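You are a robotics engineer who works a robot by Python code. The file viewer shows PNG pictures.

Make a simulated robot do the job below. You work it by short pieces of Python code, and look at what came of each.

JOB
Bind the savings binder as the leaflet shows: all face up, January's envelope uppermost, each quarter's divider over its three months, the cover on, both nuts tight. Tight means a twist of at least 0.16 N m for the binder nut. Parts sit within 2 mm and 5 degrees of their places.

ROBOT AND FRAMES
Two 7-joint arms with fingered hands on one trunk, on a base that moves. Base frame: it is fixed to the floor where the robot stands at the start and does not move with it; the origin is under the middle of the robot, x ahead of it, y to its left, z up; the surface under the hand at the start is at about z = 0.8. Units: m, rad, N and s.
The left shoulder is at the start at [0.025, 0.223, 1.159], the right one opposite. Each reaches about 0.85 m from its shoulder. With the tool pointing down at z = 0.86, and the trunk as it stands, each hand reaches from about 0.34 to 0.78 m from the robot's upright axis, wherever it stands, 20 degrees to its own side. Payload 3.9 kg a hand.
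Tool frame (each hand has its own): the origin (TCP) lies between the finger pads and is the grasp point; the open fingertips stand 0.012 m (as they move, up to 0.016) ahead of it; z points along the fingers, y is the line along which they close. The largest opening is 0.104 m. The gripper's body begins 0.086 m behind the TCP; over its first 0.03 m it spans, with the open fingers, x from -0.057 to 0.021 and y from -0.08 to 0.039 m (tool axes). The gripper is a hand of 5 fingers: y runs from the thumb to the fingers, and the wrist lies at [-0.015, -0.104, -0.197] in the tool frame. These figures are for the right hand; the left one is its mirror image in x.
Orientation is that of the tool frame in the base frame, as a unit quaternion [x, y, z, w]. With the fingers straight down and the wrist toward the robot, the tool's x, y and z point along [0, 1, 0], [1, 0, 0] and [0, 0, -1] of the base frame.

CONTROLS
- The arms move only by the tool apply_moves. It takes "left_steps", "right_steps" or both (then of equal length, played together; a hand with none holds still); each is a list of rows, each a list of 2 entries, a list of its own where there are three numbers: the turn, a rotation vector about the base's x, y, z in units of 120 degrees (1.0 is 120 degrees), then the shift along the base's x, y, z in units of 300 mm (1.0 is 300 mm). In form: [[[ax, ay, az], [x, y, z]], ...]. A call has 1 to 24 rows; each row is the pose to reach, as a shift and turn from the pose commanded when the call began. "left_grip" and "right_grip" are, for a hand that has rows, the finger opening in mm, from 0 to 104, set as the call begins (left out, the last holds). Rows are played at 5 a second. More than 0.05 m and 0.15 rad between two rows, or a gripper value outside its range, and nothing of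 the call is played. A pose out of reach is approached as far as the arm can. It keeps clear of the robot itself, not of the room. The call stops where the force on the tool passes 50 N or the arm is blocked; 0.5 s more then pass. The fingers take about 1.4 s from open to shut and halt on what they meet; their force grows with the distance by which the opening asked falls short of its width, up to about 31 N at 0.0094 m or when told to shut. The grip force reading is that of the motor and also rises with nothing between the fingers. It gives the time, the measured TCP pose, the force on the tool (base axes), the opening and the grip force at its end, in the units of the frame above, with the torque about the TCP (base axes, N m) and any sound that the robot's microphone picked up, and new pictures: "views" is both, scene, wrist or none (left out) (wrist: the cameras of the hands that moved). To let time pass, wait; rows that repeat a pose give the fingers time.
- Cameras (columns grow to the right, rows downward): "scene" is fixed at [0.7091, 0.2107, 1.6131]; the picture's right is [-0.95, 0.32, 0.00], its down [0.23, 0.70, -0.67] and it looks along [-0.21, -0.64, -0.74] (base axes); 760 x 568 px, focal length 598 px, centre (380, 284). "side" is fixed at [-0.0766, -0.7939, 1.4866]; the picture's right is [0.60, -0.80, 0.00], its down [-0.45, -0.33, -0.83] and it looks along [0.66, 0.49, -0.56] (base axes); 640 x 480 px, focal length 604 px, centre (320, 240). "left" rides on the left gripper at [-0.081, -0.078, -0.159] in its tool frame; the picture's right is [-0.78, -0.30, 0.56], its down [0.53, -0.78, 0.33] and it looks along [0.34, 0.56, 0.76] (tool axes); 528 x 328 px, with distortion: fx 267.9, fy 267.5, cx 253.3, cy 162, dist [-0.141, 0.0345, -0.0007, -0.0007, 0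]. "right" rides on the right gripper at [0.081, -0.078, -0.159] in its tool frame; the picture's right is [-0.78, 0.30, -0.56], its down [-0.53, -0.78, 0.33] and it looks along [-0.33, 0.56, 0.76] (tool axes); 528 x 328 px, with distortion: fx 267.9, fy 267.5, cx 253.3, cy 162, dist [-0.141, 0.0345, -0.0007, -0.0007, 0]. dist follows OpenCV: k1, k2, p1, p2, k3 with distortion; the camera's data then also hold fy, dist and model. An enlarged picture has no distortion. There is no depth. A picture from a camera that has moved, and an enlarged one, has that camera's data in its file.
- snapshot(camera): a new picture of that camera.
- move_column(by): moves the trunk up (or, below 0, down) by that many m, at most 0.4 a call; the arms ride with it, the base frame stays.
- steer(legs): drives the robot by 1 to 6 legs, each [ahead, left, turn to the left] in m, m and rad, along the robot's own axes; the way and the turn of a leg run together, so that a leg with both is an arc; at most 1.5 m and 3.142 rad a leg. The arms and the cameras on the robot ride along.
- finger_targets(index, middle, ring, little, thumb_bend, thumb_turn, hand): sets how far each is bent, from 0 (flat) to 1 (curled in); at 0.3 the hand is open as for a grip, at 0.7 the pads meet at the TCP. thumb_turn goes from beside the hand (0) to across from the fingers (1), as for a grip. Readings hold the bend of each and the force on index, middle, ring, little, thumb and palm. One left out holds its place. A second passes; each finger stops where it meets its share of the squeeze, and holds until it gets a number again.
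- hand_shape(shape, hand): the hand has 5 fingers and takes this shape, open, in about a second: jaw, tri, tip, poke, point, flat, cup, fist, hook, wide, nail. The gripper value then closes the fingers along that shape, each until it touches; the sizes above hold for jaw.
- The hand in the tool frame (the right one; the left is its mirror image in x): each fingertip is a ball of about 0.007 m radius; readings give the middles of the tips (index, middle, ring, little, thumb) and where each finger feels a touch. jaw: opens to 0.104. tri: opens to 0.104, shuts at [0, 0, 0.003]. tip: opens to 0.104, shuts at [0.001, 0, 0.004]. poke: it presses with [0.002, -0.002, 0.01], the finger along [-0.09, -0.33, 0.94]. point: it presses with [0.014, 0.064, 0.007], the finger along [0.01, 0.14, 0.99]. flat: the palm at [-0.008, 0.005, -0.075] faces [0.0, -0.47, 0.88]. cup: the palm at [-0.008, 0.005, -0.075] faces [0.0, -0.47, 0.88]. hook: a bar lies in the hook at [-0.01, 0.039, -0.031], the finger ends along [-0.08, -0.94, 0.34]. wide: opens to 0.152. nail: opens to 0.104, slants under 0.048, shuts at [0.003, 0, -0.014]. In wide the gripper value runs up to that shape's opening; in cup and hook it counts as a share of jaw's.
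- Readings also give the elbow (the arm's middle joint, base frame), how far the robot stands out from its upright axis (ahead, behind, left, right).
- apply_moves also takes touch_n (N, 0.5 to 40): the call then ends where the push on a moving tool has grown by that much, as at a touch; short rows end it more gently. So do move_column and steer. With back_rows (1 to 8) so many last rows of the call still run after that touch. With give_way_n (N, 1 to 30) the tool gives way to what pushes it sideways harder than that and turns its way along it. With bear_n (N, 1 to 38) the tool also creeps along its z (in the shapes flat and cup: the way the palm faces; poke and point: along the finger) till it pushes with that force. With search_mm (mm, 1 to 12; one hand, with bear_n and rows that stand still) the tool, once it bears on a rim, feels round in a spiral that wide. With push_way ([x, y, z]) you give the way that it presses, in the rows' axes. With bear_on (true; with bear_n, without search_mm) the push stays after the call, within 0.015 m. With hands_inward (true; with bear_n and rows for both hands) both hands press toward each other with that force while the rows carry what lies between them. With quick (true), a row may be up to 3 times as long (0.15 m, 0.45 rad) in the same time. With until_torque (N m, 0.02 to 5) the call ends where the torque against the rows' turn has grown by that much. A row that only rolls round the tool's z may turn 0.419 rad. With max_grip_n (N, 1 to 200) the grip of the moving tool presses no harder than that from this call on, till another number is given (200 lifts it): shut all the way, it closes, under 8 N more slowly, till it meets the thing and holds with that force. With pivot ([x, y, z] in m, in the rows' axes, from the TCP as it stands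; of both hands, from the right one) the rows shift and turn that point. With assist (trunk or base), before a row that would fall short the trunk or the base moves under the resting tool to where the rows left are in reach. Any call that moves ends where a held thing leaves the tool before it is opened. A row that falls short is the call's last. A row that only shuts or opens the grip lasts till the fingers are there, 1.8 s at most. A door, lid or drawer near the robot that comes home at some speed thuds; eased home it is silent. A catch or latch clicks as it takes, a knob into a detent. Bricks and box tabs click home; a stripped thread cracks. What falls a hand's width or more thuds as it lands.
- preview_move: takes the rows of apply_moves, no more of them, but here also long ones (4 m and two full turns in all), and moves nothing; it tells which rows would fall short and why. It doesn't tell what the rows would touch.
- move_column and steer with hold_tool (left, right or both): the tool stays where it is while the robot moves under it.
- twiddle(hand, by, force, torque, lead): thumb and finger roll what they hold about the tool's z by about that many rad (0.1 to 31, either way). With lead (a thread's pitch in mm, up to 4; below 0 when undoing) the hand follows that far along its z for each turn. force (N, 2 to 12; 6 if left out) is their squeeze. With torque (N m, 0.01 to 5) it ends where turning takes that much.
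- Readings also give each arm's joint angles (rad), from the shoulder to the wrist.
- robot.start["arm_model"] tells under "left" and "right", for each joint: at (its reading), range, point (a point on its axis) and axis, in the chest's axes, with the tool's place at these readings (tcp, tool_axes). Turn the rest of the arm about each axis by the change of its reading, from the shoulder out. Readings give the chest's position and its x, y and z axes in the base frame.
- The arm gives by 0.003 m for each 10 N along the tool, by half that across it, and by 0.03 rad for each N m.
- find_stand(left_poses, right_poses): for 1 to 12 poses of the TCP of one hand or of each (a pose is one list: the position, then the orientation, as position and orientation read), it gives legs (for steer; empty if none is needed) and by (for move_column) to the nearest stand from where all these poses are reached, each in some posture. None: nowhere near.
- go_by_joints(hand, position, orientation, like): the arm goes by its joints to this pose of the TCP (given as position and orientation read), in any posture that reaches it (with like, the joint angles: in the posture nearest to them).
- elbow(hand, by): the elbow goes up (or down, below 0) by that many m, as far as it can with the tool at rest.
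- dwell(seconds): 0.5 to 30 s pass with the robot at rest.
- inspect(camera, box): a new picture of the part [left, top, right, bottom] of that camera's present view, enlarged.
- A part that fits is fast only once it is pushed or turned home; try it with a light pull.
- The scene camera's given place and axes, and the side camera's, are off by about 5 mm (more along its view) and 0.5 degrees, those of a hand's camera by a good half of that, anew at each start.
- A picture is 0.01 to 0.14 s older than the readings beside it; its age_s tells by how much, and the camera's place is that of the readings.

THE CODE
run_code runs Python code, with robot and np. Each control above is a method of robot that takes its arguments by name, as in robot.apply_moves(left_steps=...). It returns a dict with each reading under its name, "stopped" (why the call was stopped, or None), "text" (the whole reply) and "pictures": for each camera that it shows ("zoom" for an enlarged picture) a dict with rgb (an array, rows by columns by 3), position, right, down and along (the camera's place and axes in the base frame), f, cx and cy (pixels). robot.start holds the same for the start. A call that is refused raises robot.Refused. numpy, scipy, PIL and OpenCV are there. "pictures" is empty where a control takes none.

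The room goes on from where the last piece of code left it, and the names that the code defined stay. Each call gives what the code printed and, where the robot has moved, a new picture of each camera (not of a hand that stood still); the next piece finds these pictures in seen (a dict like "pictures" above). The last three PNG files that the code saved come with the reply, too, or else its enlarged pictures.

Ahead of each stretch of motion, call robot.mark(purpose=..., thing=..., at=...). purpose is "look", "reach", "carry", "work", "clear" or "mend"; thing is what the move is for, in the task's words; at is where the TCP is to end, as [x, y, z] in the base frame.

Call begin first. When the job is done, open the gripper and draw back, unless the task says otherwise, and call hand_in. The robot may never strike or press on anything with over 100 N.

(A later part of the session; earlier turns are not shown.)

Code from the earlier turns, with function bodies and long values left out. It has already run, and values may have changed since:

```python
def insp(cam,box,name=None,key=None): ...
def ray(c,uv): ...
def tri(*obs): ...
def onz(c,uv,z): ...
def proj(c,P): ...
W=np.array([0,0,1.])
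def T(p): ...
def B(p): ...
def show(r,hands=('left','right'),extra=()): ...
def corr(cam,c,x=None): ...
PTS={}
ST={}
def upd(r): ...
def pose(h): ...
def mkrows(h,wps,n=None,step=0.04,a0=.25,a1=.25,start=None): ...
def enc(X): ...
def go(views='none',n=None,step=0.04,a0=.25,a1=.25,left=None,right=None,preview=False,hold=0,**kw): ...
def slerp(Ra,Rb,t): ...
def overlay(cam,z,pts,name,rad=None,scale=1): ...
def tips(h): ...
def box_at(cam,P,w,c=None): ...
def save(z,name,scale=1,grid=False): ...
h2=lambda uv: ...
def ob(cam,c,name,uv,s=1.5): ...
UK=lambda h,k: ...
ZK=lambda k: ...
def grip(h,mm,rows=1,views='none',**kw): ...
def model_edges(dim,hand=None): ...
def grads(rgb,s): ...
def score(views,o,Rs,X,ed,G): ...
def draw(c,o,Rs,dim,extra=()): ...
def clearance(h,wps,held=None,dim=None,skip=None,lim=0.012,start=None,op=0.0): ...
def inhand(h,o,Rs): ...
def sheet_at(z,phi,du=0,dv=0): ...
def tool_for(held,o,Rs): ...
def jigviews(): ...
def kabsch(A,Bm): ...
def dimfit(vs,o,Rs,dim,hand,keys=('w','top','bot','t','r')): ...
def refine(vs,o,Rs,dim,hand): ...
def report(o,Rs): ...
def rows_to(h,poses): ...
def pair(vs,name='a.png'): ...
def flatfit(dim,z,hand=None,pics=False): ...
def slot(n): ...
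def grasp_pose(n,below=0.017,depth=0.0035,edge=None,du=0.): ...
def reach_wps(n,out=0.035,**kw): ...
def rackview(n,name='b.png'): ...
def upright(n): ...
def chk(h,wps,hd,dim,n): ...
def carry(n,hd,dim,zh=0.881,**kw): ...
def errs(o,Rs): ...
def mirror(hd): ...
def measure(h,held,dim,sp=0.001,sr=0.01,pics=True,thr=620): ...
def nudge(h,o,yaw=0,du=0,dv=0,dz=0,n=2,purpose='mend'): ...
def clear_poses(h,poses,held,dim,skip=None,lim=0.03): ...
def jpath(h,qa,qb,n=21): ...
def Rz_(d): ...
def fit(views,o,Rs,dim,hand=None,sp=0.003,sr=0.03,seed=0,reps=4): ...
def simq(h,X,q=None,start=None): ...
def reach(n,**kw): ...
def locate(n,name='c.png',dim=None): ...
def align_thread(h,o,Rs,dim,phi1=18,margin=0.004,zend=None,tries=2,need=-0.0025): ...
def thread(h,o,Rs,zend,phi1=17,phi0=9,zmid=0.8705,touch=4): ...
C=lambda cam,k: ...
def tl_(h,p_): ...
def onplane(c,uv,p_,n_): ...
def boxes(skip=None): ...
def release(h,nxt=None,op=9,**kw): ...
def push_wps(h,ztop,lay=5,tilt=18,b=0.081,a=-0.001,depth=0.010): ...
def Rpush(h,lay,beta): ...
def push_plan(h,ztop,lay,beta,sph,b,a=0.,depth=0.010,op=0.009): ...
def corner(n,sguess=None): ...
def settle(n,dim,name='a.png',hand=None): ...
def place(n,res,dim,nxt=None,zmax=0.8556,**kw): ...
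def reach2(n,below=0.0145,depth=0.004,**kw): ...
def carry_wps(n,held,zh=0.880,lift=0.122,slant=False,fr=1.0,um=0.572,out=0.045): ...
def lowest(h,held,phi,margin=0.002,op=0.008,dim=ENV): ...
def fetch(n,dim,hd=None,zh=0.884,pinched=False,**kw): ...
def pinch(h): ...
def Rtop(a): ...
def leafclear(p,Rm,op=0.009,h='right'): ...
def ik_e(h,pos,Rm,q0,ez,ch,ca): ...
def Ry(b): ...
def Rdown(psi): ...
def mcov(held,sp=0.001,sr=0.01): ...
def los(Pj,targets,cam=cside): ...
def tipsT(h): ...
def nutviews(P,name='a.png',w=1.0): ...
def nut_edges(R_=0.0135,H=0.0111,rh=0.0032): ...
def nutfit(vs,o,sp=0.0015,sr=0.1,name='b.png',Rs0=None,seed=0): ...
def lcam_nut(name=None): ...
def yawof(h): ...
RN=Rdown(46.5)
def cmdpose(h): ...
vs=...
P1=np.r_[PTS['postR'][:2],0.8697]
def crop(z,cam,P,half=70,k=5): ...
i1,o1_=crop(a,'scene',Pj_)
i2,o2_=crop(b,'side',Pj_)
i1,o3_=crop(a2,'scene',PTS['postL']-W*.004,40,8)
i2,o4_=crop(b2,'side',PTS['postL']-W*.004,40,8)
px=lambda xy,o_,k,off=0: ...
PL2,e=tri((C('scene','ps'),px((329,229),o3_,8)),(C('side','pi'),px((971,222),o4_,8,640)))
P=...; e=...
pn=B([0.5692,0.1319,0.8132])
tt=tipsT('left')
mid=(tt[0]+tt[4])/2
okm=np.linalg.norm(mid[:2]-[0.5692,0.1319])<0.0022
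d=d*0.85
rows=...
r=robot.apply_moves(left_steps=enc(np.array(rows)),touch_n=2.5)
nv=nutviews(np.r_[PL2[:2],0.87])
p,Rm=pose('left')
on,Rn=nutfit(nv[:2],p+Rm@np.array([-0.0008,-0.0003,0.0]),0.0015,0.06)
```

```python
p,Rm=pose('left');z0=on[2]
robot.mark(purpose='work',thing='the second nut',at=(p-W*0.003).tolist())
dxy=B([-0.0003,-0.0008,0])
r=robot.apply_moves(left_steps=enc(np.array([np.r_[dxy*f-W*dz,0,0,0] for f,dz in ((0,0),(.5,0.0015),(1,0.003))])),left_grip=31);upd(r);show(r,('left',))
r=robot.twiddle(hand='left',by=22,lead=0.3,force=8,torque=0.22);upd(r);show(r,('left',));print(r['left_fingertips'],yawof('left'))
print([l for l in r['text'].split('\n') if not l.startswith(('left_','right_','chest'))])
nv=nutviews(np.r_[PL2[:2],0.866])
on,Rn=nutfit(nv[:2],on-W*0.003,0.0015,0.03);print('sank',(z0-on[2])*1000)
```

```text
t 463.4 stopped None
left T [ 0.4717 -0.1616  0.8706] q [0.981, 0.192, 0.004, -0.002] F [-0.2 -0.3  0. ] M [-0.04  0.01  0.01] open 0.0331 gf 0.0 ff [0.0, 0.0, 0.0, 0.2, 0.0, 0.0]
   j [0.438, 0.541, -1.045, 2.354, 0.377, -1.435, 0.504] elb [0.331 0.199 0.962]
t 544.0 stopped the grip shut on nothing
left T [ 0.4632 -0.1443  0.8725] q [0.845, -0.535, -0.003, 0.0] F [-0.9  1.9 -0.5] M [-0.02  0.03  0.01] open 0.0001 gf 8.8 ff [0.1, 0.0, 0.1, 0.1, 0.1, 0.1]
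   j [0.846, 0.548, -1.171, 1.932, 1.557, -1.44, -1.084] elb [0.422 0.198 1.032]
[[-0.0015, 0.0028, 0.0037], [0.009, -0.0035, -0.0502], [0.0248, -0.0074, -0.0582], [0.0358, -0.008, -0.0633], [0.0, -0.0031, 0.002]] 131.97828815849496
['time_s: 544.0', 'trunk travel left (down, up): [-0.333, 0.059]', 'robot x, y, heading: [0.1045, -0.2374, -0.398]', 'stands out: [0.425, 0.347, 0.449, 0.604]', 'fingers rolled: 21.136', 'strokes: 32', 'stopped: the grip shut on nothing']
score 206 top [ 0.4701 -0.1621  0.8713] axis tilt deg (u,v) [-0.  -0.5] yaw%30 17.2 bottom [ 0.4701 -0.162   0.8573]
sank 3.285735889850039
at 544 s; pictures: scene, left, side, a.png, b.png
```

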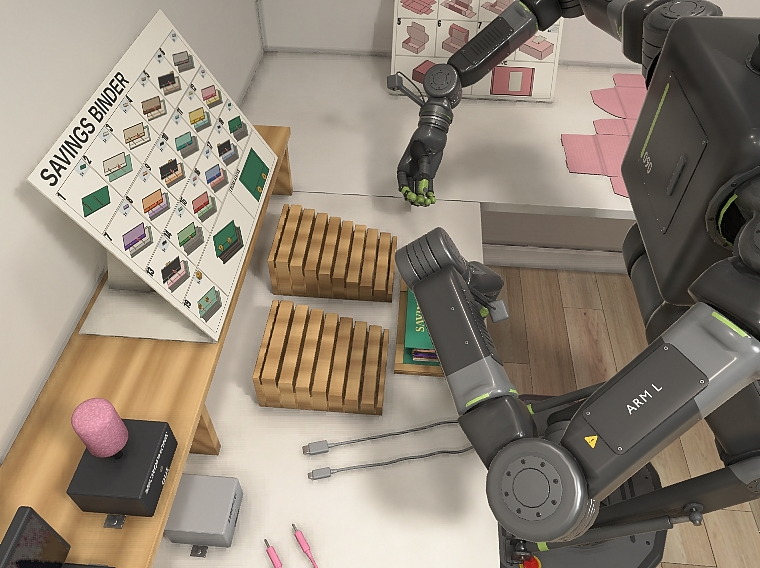

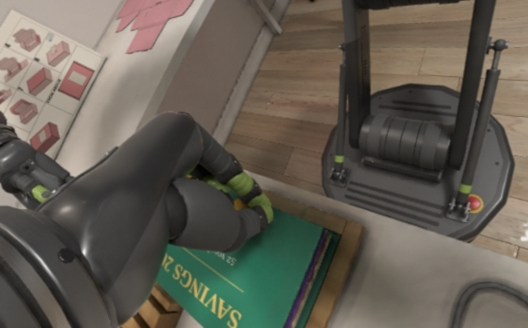

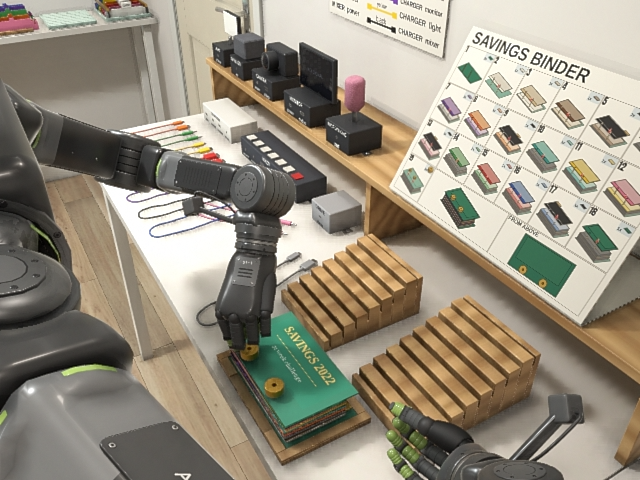

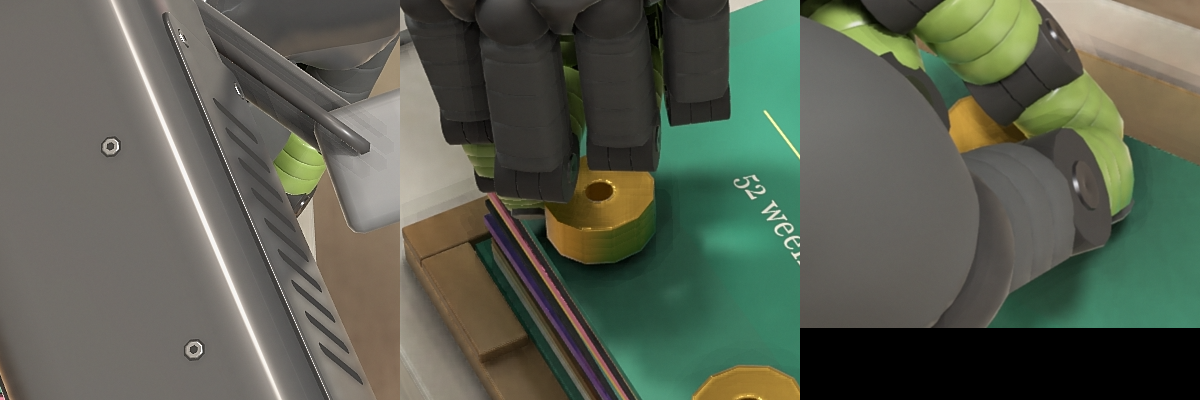

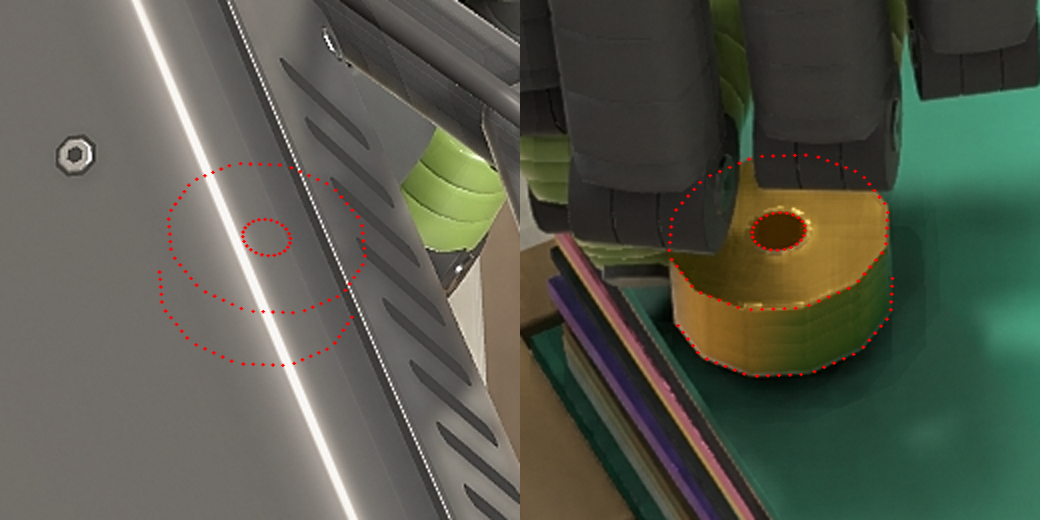

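```python
def cmd(h):
    F=cmdpose(h);A=np.array(ST[h+'_fingertips']);p,Rm=pose(h)
    return F,A,F-(A@Rm.T+p)
F,A,D=cmd('left');print(T(D).round(4));print({k:v for k,v in r.items() if 'allow' in k});print(r['text'][:1200])
```

```text
[[ 0.0001 -0.0013  0.0002]
 [ 0.0006 -0.0011  0.0004]
 [ 0.0005 -0.0016  0.0005]
 [ 0.0003 -0.002   0.0014]
 [ 0.0007 -0.0002  0.0005]]
{}
time_s: 544.0
left_position: [0.3716, -0.3119, 0.8725]
left_orientation: [0.845, -0.535, -0.003, 0.0]
left_force: [-0.1, 2.1, -0.5]
left_mean force: [-1.64, 2.56, -0.02]
left_torque: [-0.01, 0.04, 0.01]
left_opening: 0.0001
left_grip_force: 8.8
left_shape: tip
left_bend: [0.71, 0.95, 0.97, 0.98, 0.7, 1.0]
left_finger forces: [0.1, 0.0, 0.1, 0.1, 0.1, 0.1]
left_fingertips: [[-0.0015, 0.0028, 0.0037], [0.009, -0.0035, -0.0502], [0.0248, -0.0074, -0.0582], [0.0358, -0.008, -0.0633], [0.0, -0.0031, 0.002]]
left_joint angles: [0.846, 0.548, -1.171, 1.932, 1.557, -1.44, -1.084]
left_elbow: [0.4658, 0.0197, 1.0322]
right_position: [0.3631, -0.5861, 0.9239]
right_orientation: [0.73, 0.101, 0.249, -0.629]
right_force: [-0.2, 0.8, -0.9]
right_mean force: [0.15, 0.19, -0.01]
right_torque: [-0.03, 0.0, 0.0]
right_opening: 0.0101
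right_grip_force: 0.0
right_shape: jaw
right_bend: [0.67, 0.67, 0.66, 0.67, 0.66, 1.0]
right_finger forces: [0.0, 0.0, 0.0, 0.0, 0.0, 0.0]
right_fingertips: [[0.0061, 0.0111, 0.0047], [-0.0115, 0.0103, 0.0033], [-0.0269, 0.0118, 0.0002], [-0.0431, 0.0142, -0.0132], [0.0, -0.0123, 0.003]]
right_joint angles: [1.297, 1.314, -1.868, 1.796, 2.555, -0.665, 0.822]
right_elbo
at 544 s; pictures: scene, side
```

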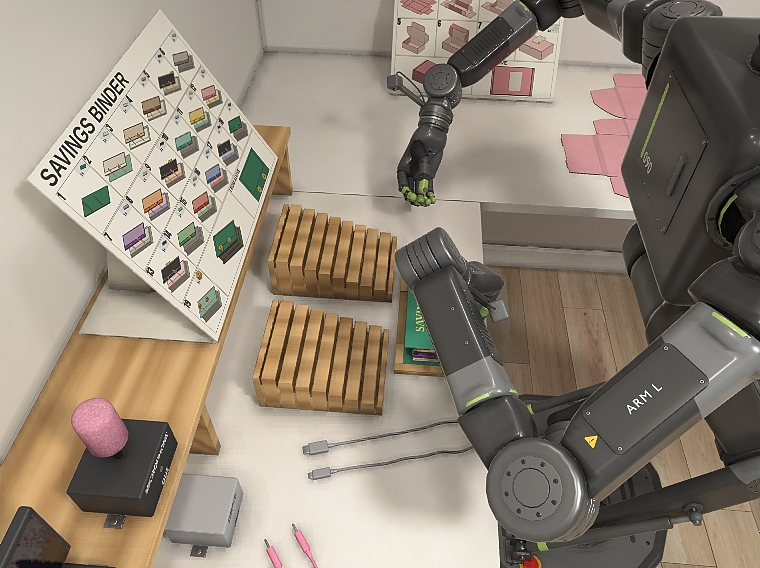

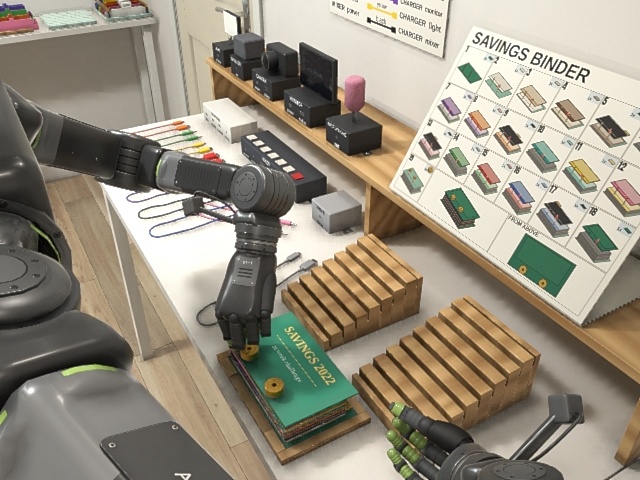

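```python
p,Rm=pose('left');RP=Rdown(40);hv=np.r_[PL2[:2],0.892]
w=[(p+B([-0.001,0.002,0.02]),Rm,0.008),(hv,RP)]
X=mkrows('left',w,None,0.045,.2,.3);Q=simq('left',X);print(len(X),Q[:,3].max())
robot.mark(purpose='mend',thing='the second nut',at=hv.tolist())
r=robot.apply_moves(left_steps=enc(X),left_grip=36);upd(r);show(r,('left',));print('err',T(pose('left')[0]-hv)*1000,yawof('left'))
nv=nutviews(np.r_[PL2[:2],0.866])
on,Rn=nutfit(nv[:2],np.r_[PL2[:2],0.871],0.001,0.02)
r=robot.hand_shape(shape='tri',hand='left');upd(r);show(r,('left',));print(r['left_fingertips'])
```

```text
sim J6 max -1.23 err 0.0000 elbow zmin 0.955 end [ 0.46  0.49 -1.04  2.4   0.34 -1.56  0.6 ]
16 2.395535070462489
t 547.6 stopped None
left T [ 0.4689 -0.1627  0.8939] q [0.972, 0.234, -0.002, 0.002] F [0.5 0.3 0.3] M [-0.05 -0.01  0.01] open 0.0346 gf 0.1 ff [0.0, 0.0, 0.0, 0.0, 0.1, 0.1]
   j [0.494, 0.513, -1.068, 2.405, 0.356, -1.539, 0.635] elb [0.348 0.19  0.959]
err [-1.5518 -1.1349  1.9   ] 40.22787892885328
score 499 top [ 0.4704 -0.1615  0.8707] axis tilt deg (u,v) [-0.4 -0.1] yaw%30 17.8 bottom [ 0.4705 -0.1615  0.8567]
t 548.5 stopped None
left T [ 0.4688 -0.1628  0.8939] q [0.972, 0.233, -0.002, 0.003] F [-0.3 -0.1  0.3] M [-0.01 -0.01 -0.06] open 0.0953 gf 0.0 ff [0.0, 0.0, 0.1, 0.1, 0.0, 0.0]
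   j [0.494, 0.513, -1.068, 2.403, 0.356, -1.539, 0.634] elb [0.348 0.19  0.959]
[[-0.0067, 0.0581, 0.0029], [0.0079, 0.0554, 0.0042], [0.0247, -0.0065, -0.0546], [0.0363, -0.0085, -0.0614], [-0.0001, -0.0588, 0.002]]
at 549 s; pictures: scene, left, side, a.png, b.png
```

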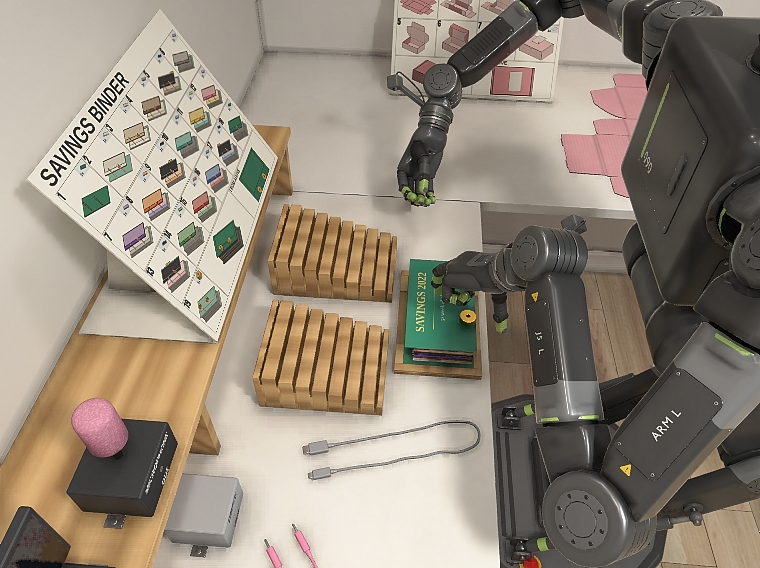

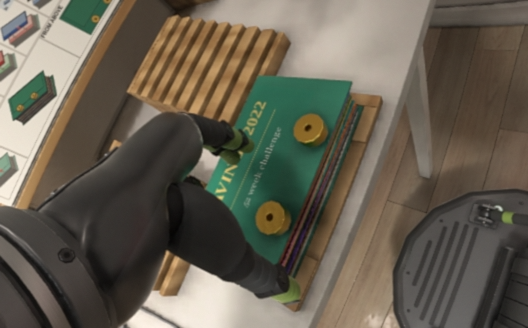

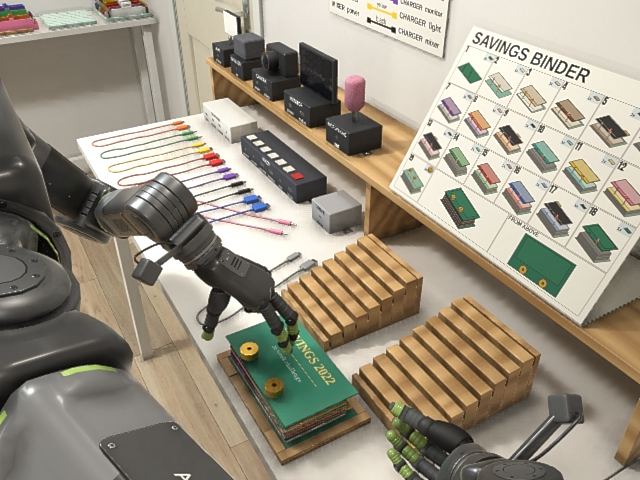

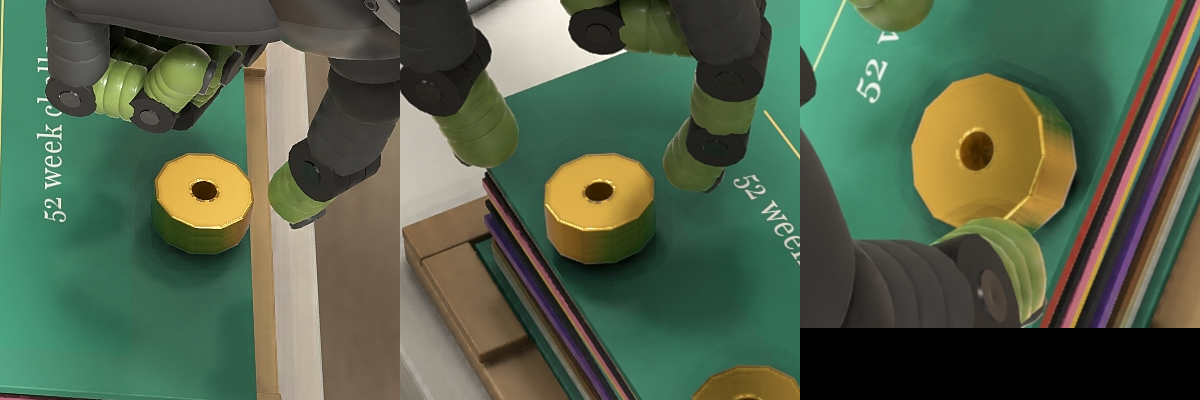

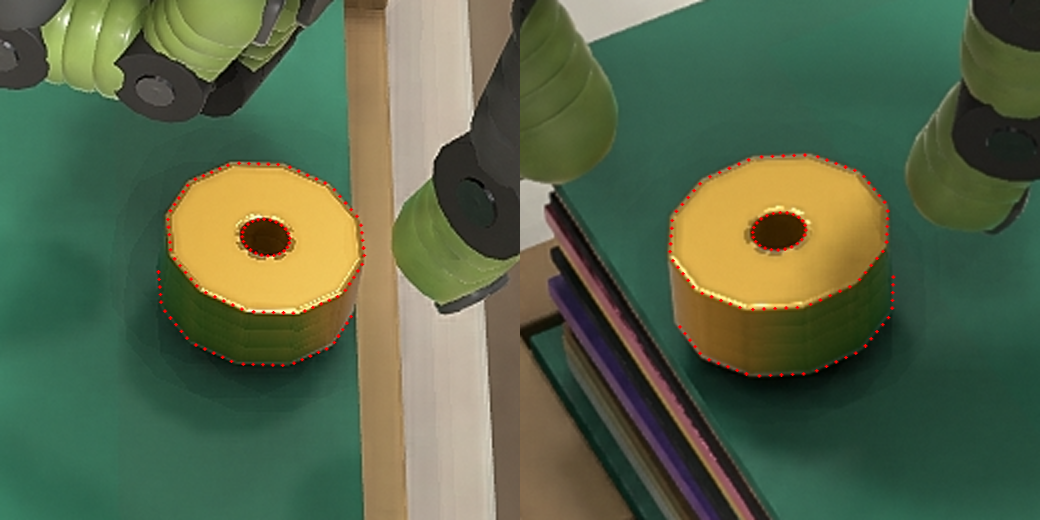

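```python
F,A,D=cmd('left');p,Rm=pose('left');pc=p+D.mean(0);print(T(pc))
tg_=B([0.4711,-0.1603,0.8703])
X=mkrows('left',[(tg_,Rm)],6,0.04,.4,.4,start=(pc,Rm))
robot.mark(purpose='reach',thing='the second nut',at=tg_.tolist())
r=robot.apply_moves(left_steps=enc(X),left_grip=34);upd(r);show(r,('left',));print(r['left_fingertips'],r.get('left_touch'))
nv=nutviews(np.r_[PL2[:2],0.866])
p,Rm=pose('left');tp=[p+Rm@np.array(t_) for t_ in ST['left_fingertips']];print(T(np.array(tp))[[0,1,4]].round(4))
```

```text
[ 0.4708 -0.1633  0.893 ]
t 552.4 stopped None
left T [ 0.4698 -0.1612  0.8705] q [0.972, 0.233, -0.001, 0.003] F [-0.3  0.4 -0.1] M [-0.01 -0.   -0.02] open 0.0324 gf 0.1 ff [0.1, 0.0, 0.0, 0.0, 0.1, 0.1]
   j [0.45, 0.545, -1.087, 2.365, 0.316, -1.456, 0.62] elb [0.337 0.2   0.959]
[[-0.0093, 0.0235, 0.0038], [0.0094, 0.024, 0.0041], [0.0247, -0.0065, -0.0546], [0.0359, -0.0079, -0.0614], [0.0005, -0.0247, 0.0028]] None
[[ 0.4817 -0.1835  0.8669]
 [ 0.4942 -0.1696  0.8665]
 [ 0.4513 -0.1448  0.8676]]
at 552 s; pictures: scene, left, side, a.png
```

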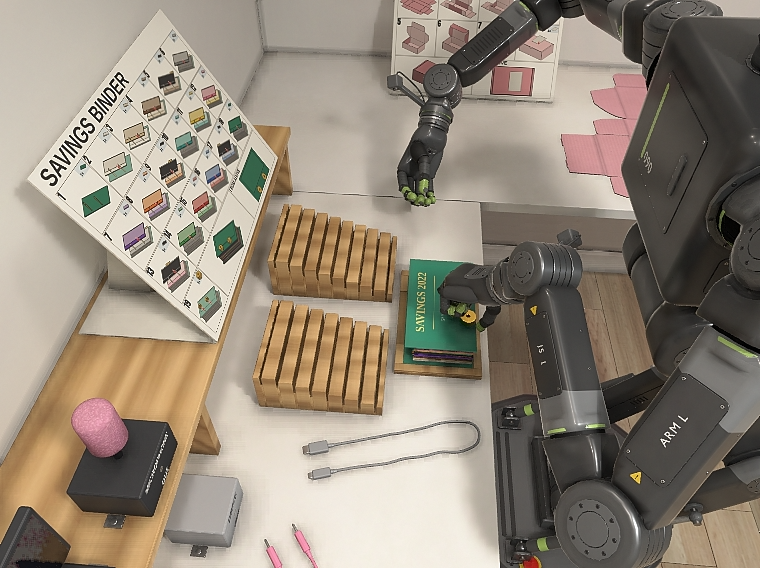

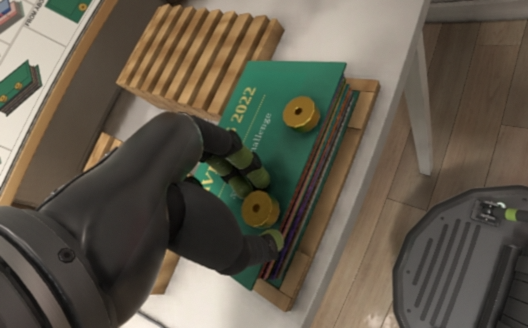

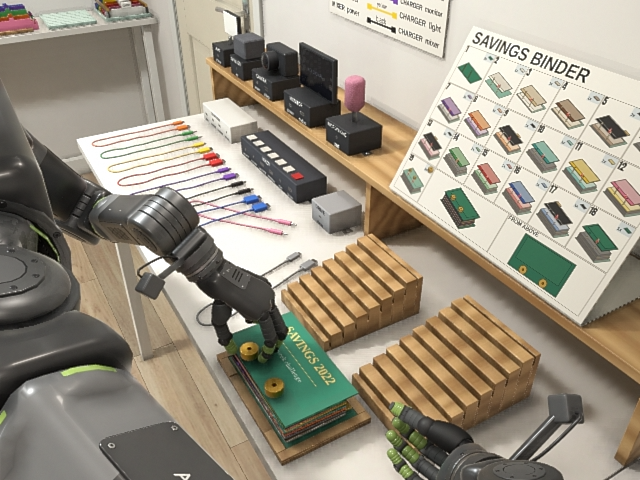

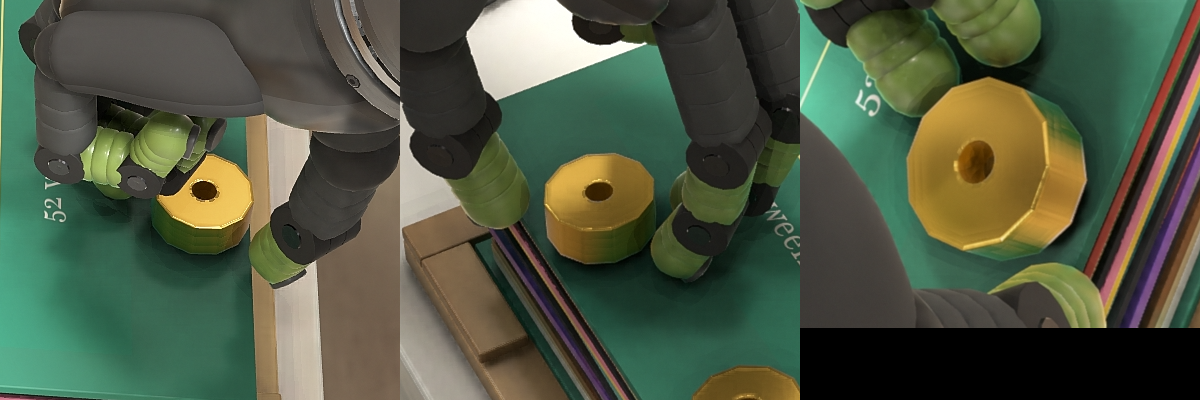

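```python
robot.mark(purpose='work',thing='the second nut',at=tg_.tolist())
r=grip('left',0,max_grip_n=24);show(r,('left',));print(r['left_fingertips'],r.get('left_touch'))
def axt(r,Pp):
    p=np.array(r['left_position']);Fv=np.array(r['left_force']);M=np.array(r['left_torque'])
    return round(float(M[2]),3),round(float((M+np.cross(p-Pp,Fv))[2]),3)
Pp=PL2+B([0.0005,0.001,0]);print('Mz',axt(r,Pp))
ff=r['left_finger forces'];tips_=np.array(r['left_fingertips'])
if min(ff[0],ff[1])>3 and abs(tips_[4,0])<0.005:
    y0=yawof('left')
    rows=np.array([np.r_[0,0,0,-W*a_] for a_ in np.arange(1,9)*0.035])
    r=robot.apply_moves(left_steps=enc(rows),until_torque=max(0.05,0.2-r['left_torque'][2]));upd(r);show(r,('left',));print(r['left_fingertips'],r.get('left_touch'),'turned',yawof('left')-y0,'Mz',axt(r,Pp))
    print([l for l in r['text'].split('\n') if not l.startswith(('left_','right_','chest'))])
nv=nutviews(np.r_[PL2[:2],0.866])
on,Rn=nutfit(nv[:2],np.r_[PL2[:2],0.8707],0.0007,0.015)
```

```text
t 554.2 stopped None
left T [ 0.4698 -0.1611  0.8701] q [0.972, 0.233, -0.002, 0.003] F [-1.7 -0.4 -0.4] M [-0.03  0.01 -0.01] open 0.0159 gf 23.7 ff [10.2, 10.8, 0.0, 0.0, 21.9, 0.0]
   j [0.45, 0.545, -1.086, 2.363, 0.318, -1.452, 0.62] elb [0.333 0.201 0.959]
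[[-0.01, 0.0138, 0.0036], [0.0098, 0.0174, 0.0036], [0.0243, -0.0083, -0.0631], [0.0361, -0.0079, -0.0677], [-0.0013, -0.0155, 0.003]] [[-0.0075, 0.0105, 0.0034], [0.0064, 0.0129, 0.0042], None, None, [0.0, -0.0115, 0.0025]]
Mz (-0.01, -0.01)
t 556.3 stopped None
left T [ 0.4715 -0.1604  0.8699] q [0.995, 0.1, 0.0, 0.001] F [-1.2  0.9  0.3] M [-0.02 -0.05  0.2 ] open 0.016 gf 24.2 ff [11.9, 12.2, 0.1, 0.0, 24.8, 0.0]
   j [0.531, 0.618, -1.089, 2.323, 0.557, -1.295, 0.374] elb [0.348 0.218 0.983]
[[-0.0076, 0.0152, 0.004], [0.0087, 0.0152, 0.0032], [0.0247, -0.0035, -0.0664], [0.0372, -0.0058, -0.0713], [-0.0035, -0.0163, 0.0034]] [[-0.0062, 0.0112, 0.0031], [0.0065, 0.0109, 0.0027], None, None, [-0.0018, -0.0115, 0.0031]] turned 15.482787424424089 Mz (0.2, 0.201)
['time_s: 556.3', "left joints allow a turn about the tool's z of: [4.014, -1.396]", 'trunk travel left (down, up): [-0.333, 0.059]', 'robot x, y, heading: [0.1045, -0.2374, -0.398]', 'stands out: [0.424, 0.347, 0.471, 0.604]']
score 382 top [ 0.4703 -0.1612  0.8706] axis tilt deg (u,v) [ 0.8 -1.1] yaw%30 16.0 bottom [ 0.4701 -0.161   0.8566]
at 556 s; pictures: scene, left, side, a.png, b.png
```

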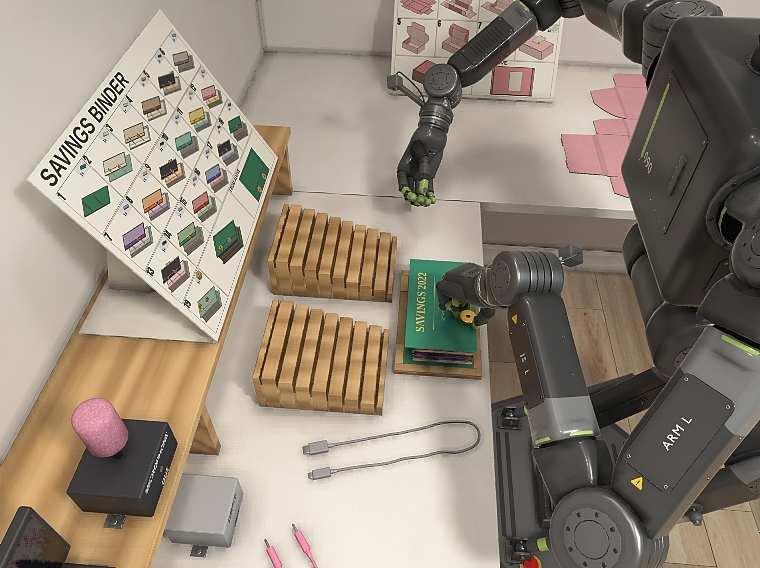

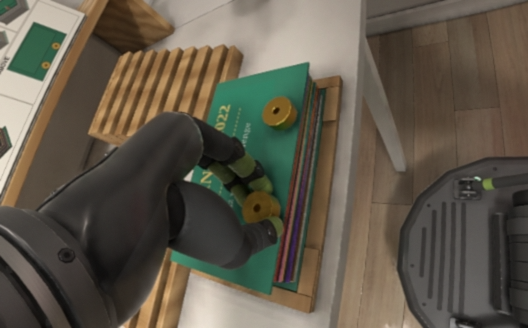

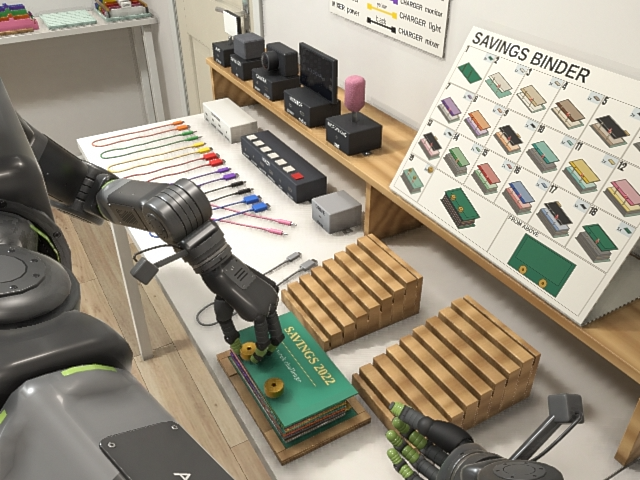

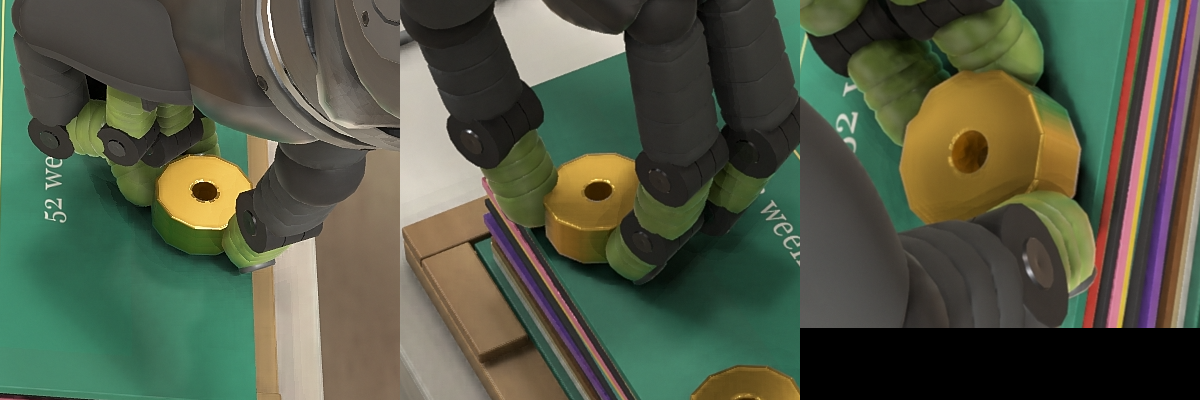

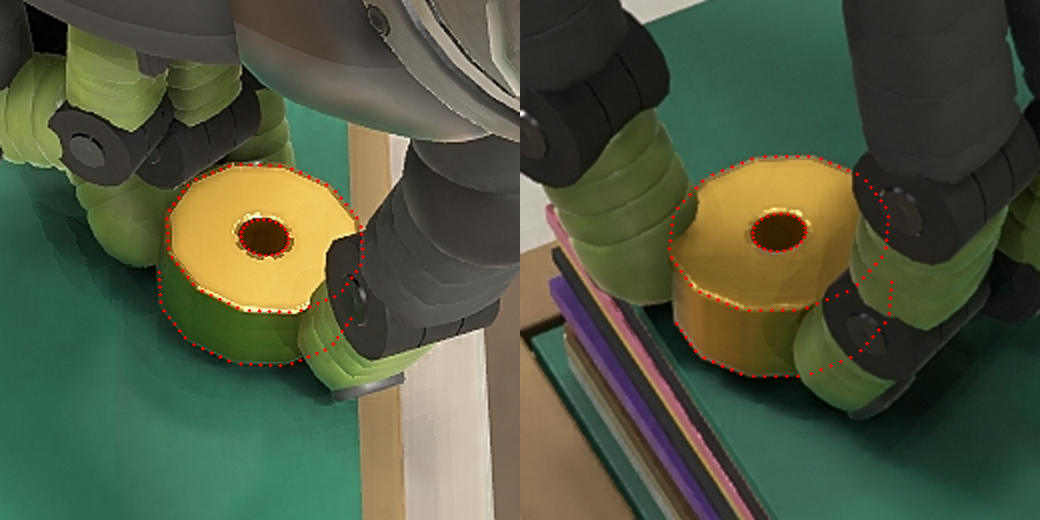

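```python
rows=np.array([np.r_[0,0,0,-W*a_] for a_ in (0.025,0.05)])
r=robot.apply_moves(left_steps=enc(rows));upd(r);show(r,('left',));L=[axt(r,Pp)]
for i in range(2):
    r=robot.dwell(seconds=0.5);upd(r);L.append(axt(r,Pp))
print(L,r['left_fingertips'],[l for l in r['text'].split('\n') if 'sound' in l or 'hear' in l or 'mean' in l])
nv=nutviews(np.r_[PL2[:2],0.866])
on,Rn=nutfit(nv[:2],np.r_[PL2[:2],0.8707],0.0007,0.01)
```

```text
t 557.1 stopped None
left T [ 0.4713 -0.1603  0.8699] q [0.997, 0.077, -0.001, 0.0] F [-1.8 -0.5 -0.6] M [-0.01 -0.    0.22] open 0.016 gf 24.6 ff [11.7, 13.1, 0.0, 0.0, 26.0, 0.0]
   j [0.546, 0.625, -1.094, 2.314, 0.597, -1.278, 0.33] elb [0.353 0.219 0.984]
[(0.22, 0.22), (0.24, 0.242), (0.25, 0.252)] [[-0.0076, 0.0152, 0.004], [0.009, 0.016, 0.0043], [0.0247, -0.0035, -0.0664], [0.0372, -0.0058, -0.0713], [-0.0017, -0.0163, 0.0035]] ['left_mean force: [-2.07, 0.06, -0.35]', 'right_mean force: [0.04, 0.16, 0.0]']
score 369 top [ 0.4702 -0.161   0.8706] axis tilt deg (u,v) [ 0.6 -1.4] yaw%30 10.8 bottom [ 0.4701 -0.1606  0.8566]
at 558 s; pictures: scene, side, a.png, b.png
```

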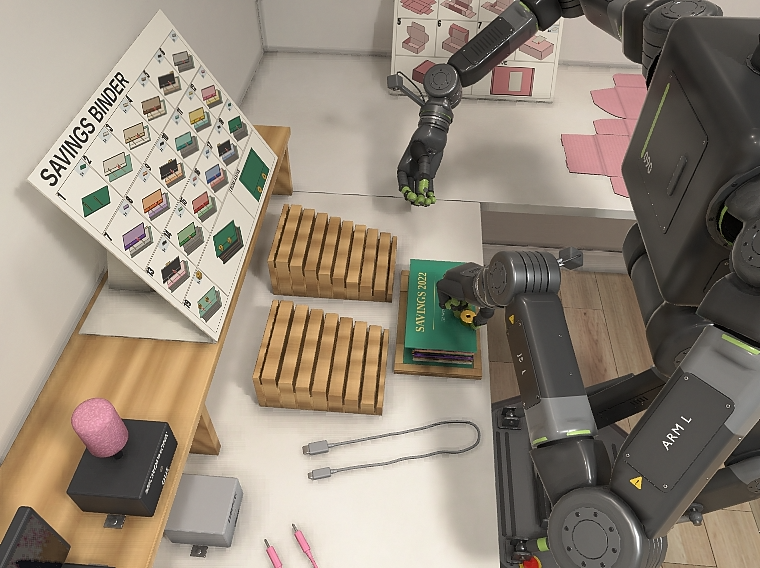

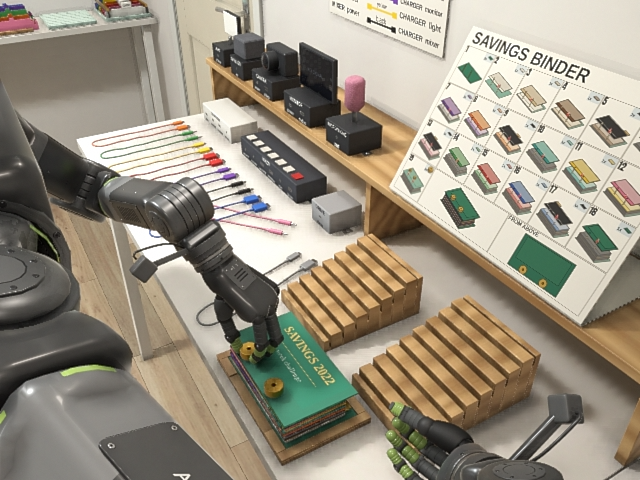

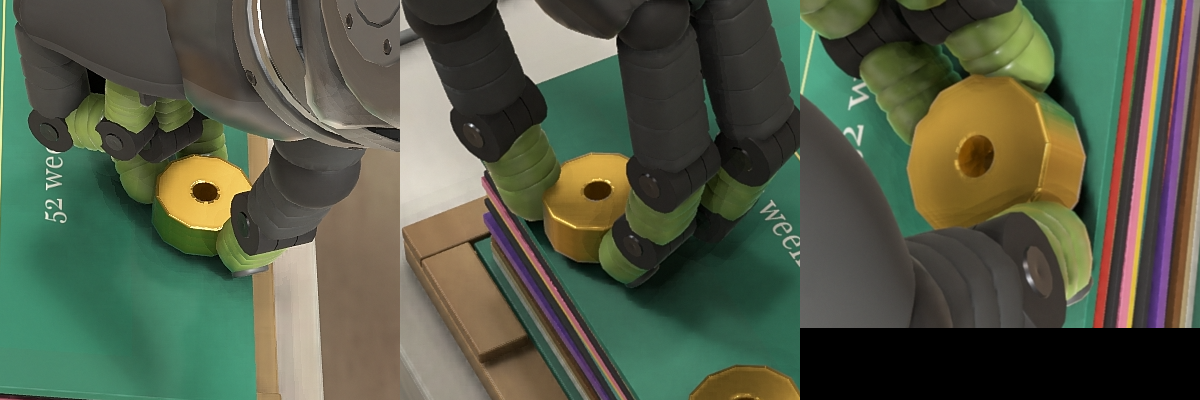

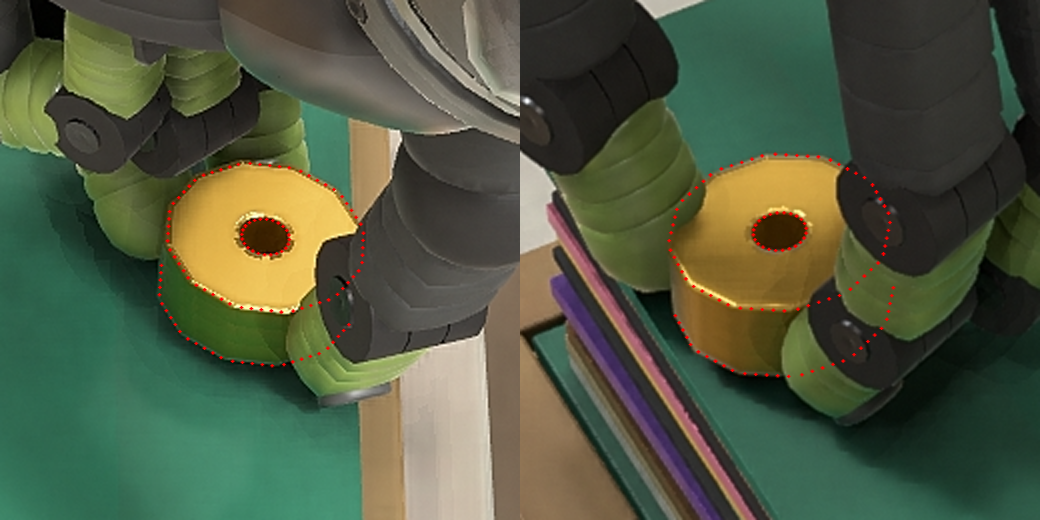

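```python
b=corr('side',insp('side',box_at('side',P1,107)));a=corr('scene',insp('scene',box_at('scene',P1,127)))
o1,R1=nutfit([a,b],np.r_[PTS['postR'][:2],0.8706]+B([0,-0.0007,0]),0.0005,0.01,'c.png')
F,A,D=cmd('left');p,Rm=pose('left');pc=p+D[[2,3]].mean(0);print(T(pc),T(p))
```

```text
score 265 top [ 0.47   -0.2398  0.8687] axis tilt deg (u,v) [ 0.3 -0.4] yaw%30 11.7 bottom [ 0.47   -0.2397  0.8547]
[ 0.4712 -0.16    0.8697] [ 0.4708 -0.1598  0.8699]
at 558 s; pictures: scene, side, c.png
```

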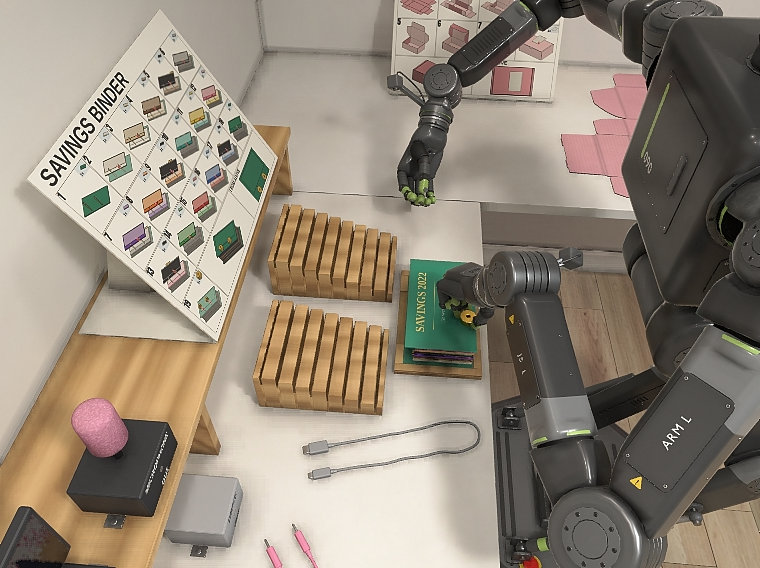

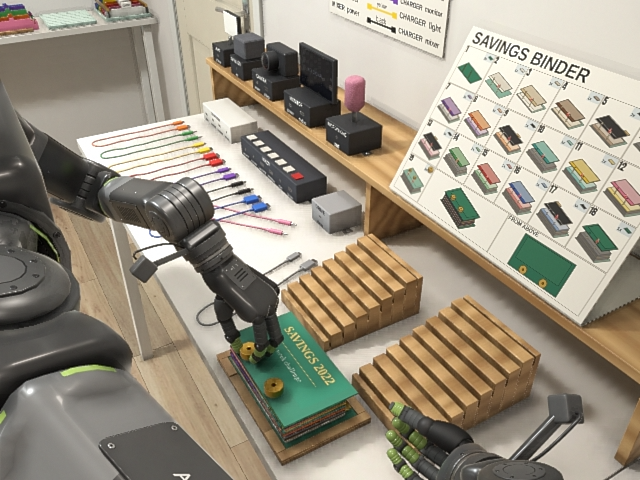

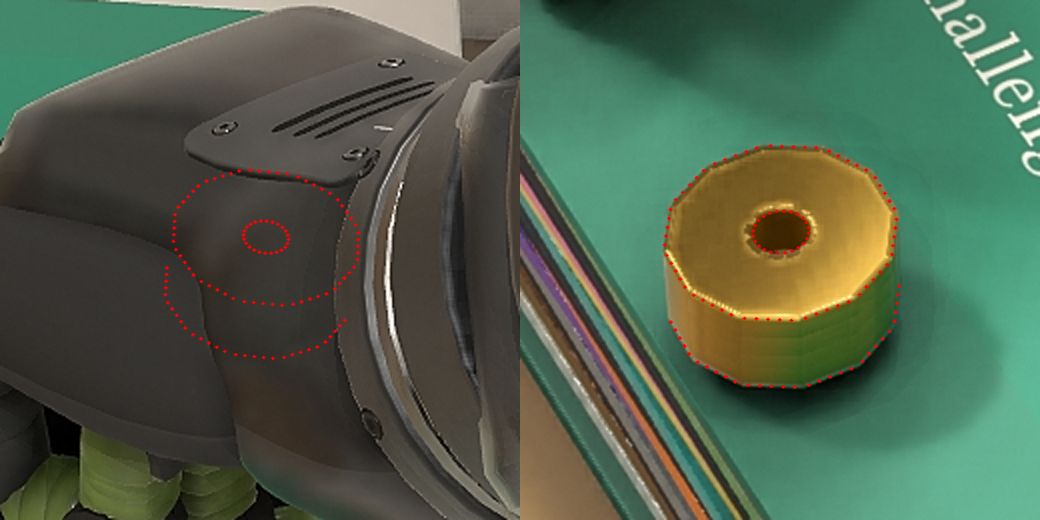

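```python
c_=b;uv=proj(c_,o1)[0];N1=onz(c_,uv,0.8706);print(T(N1))
RP=Rdown(42);tg_=np.r_[N1[:2],0.8701]+B([0.0008,0.0012,0])
w=[(pc+W*0.027,Rm,0.012),(tg_+W*0.027,RP,0.012),(tg_,RP)]
X=mkrows('left',w,12,0.04,.3,.4,start=(pc,Rm));X=np.vstack([np.zeros((3,6)),X]);Q=simq('left',X);print([T(pc+x[:3]).round(3).tolist() for x in X[3:]])
robot.mark(purpose='reach',thing='the first nut',at=tg_.tolist())
r=robot.apply_moves(left_steps=enc(X),left_grip=35);upd(r);show(r,('left',));print(r['left_fingertips'],r.get('left_touch'),yawof('left'))
print([l for l in r['text'].split('\n') if 'sound' in l or 'hear' in l])
nv=nutviews(np.r_[N1[:2],0.866])
p,Rm=pose('left');tp=[p+Rm@np.array(t_) for t_ in ST['left_fingertips']];print(T(np.array(tp))[[0,1,4]].round(4))
on,Rn=nutfit(nv[:2],N1,0.0007,0.01)
```

```text
[ 0.4693 -0.2415  0.8706]
sim J6 max -1.28 err 0.0000 elbow zmin 0.946 end [ 0.54  0.28 -1.21  2.2   0.24 -1.54  0.67]
[[0.471, -0.16, 0.873], [0.471, -0.16, 0.881], [0.471, -0.162, 0.894], [0.471, -0.176, 0.897], [0.471, -0.19, 0.897], [0.471, -0.204, 0.897], [0.47, -0.218, 0.897], [0.47, -0.231, 0.897], [0.47, -0.24, 0.889], [0.47, -0.24, 0.88], [0.47, -0.24, 0.873], [0.47, -0.24, 0.87]]
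t 562.4 stopped None
left T [ 0.4702 -0.2395  0.8711] q [0.977, 0.213, 0.0, -0.002] F [-0.2  0.  -0.8] M [-0.02  0.01 -0.02] open 0.0342 gf 0.1 ff [0.0, 0.1, 0.0, 0.0, 0.0, 0.1]
   j [0.548, 0.291, -1.215, 2.208, 0.253, -1.539, 0.665] elb [0.372 0.117 0.948]
[[-0.0095, 0.0252, 0.0033], [0.0093, 0.0253, 0.0046], [0.0252, -0.0068, -0.0566], [0.0372, -0.0095, -0.0625], [-0.0001, -0.0266, 0.0022]] None 42.70219425396273
[]
[[ 0.4822 -0.2636  0.8677]
 [ 0.495  -0.2498  0.8664]
 [ 0.4505 -0.2215  0.869 ]]
score 480 top [ 0.4693 -0.2414  0.8706] axis tilt deg (u,v) [ 0.2 -0.1] yaw%30 11.3 bottom [ 0.4693 -0.2414  0.8566]
at 562 s; pictures: scene, left, side, a.png, b.png
```

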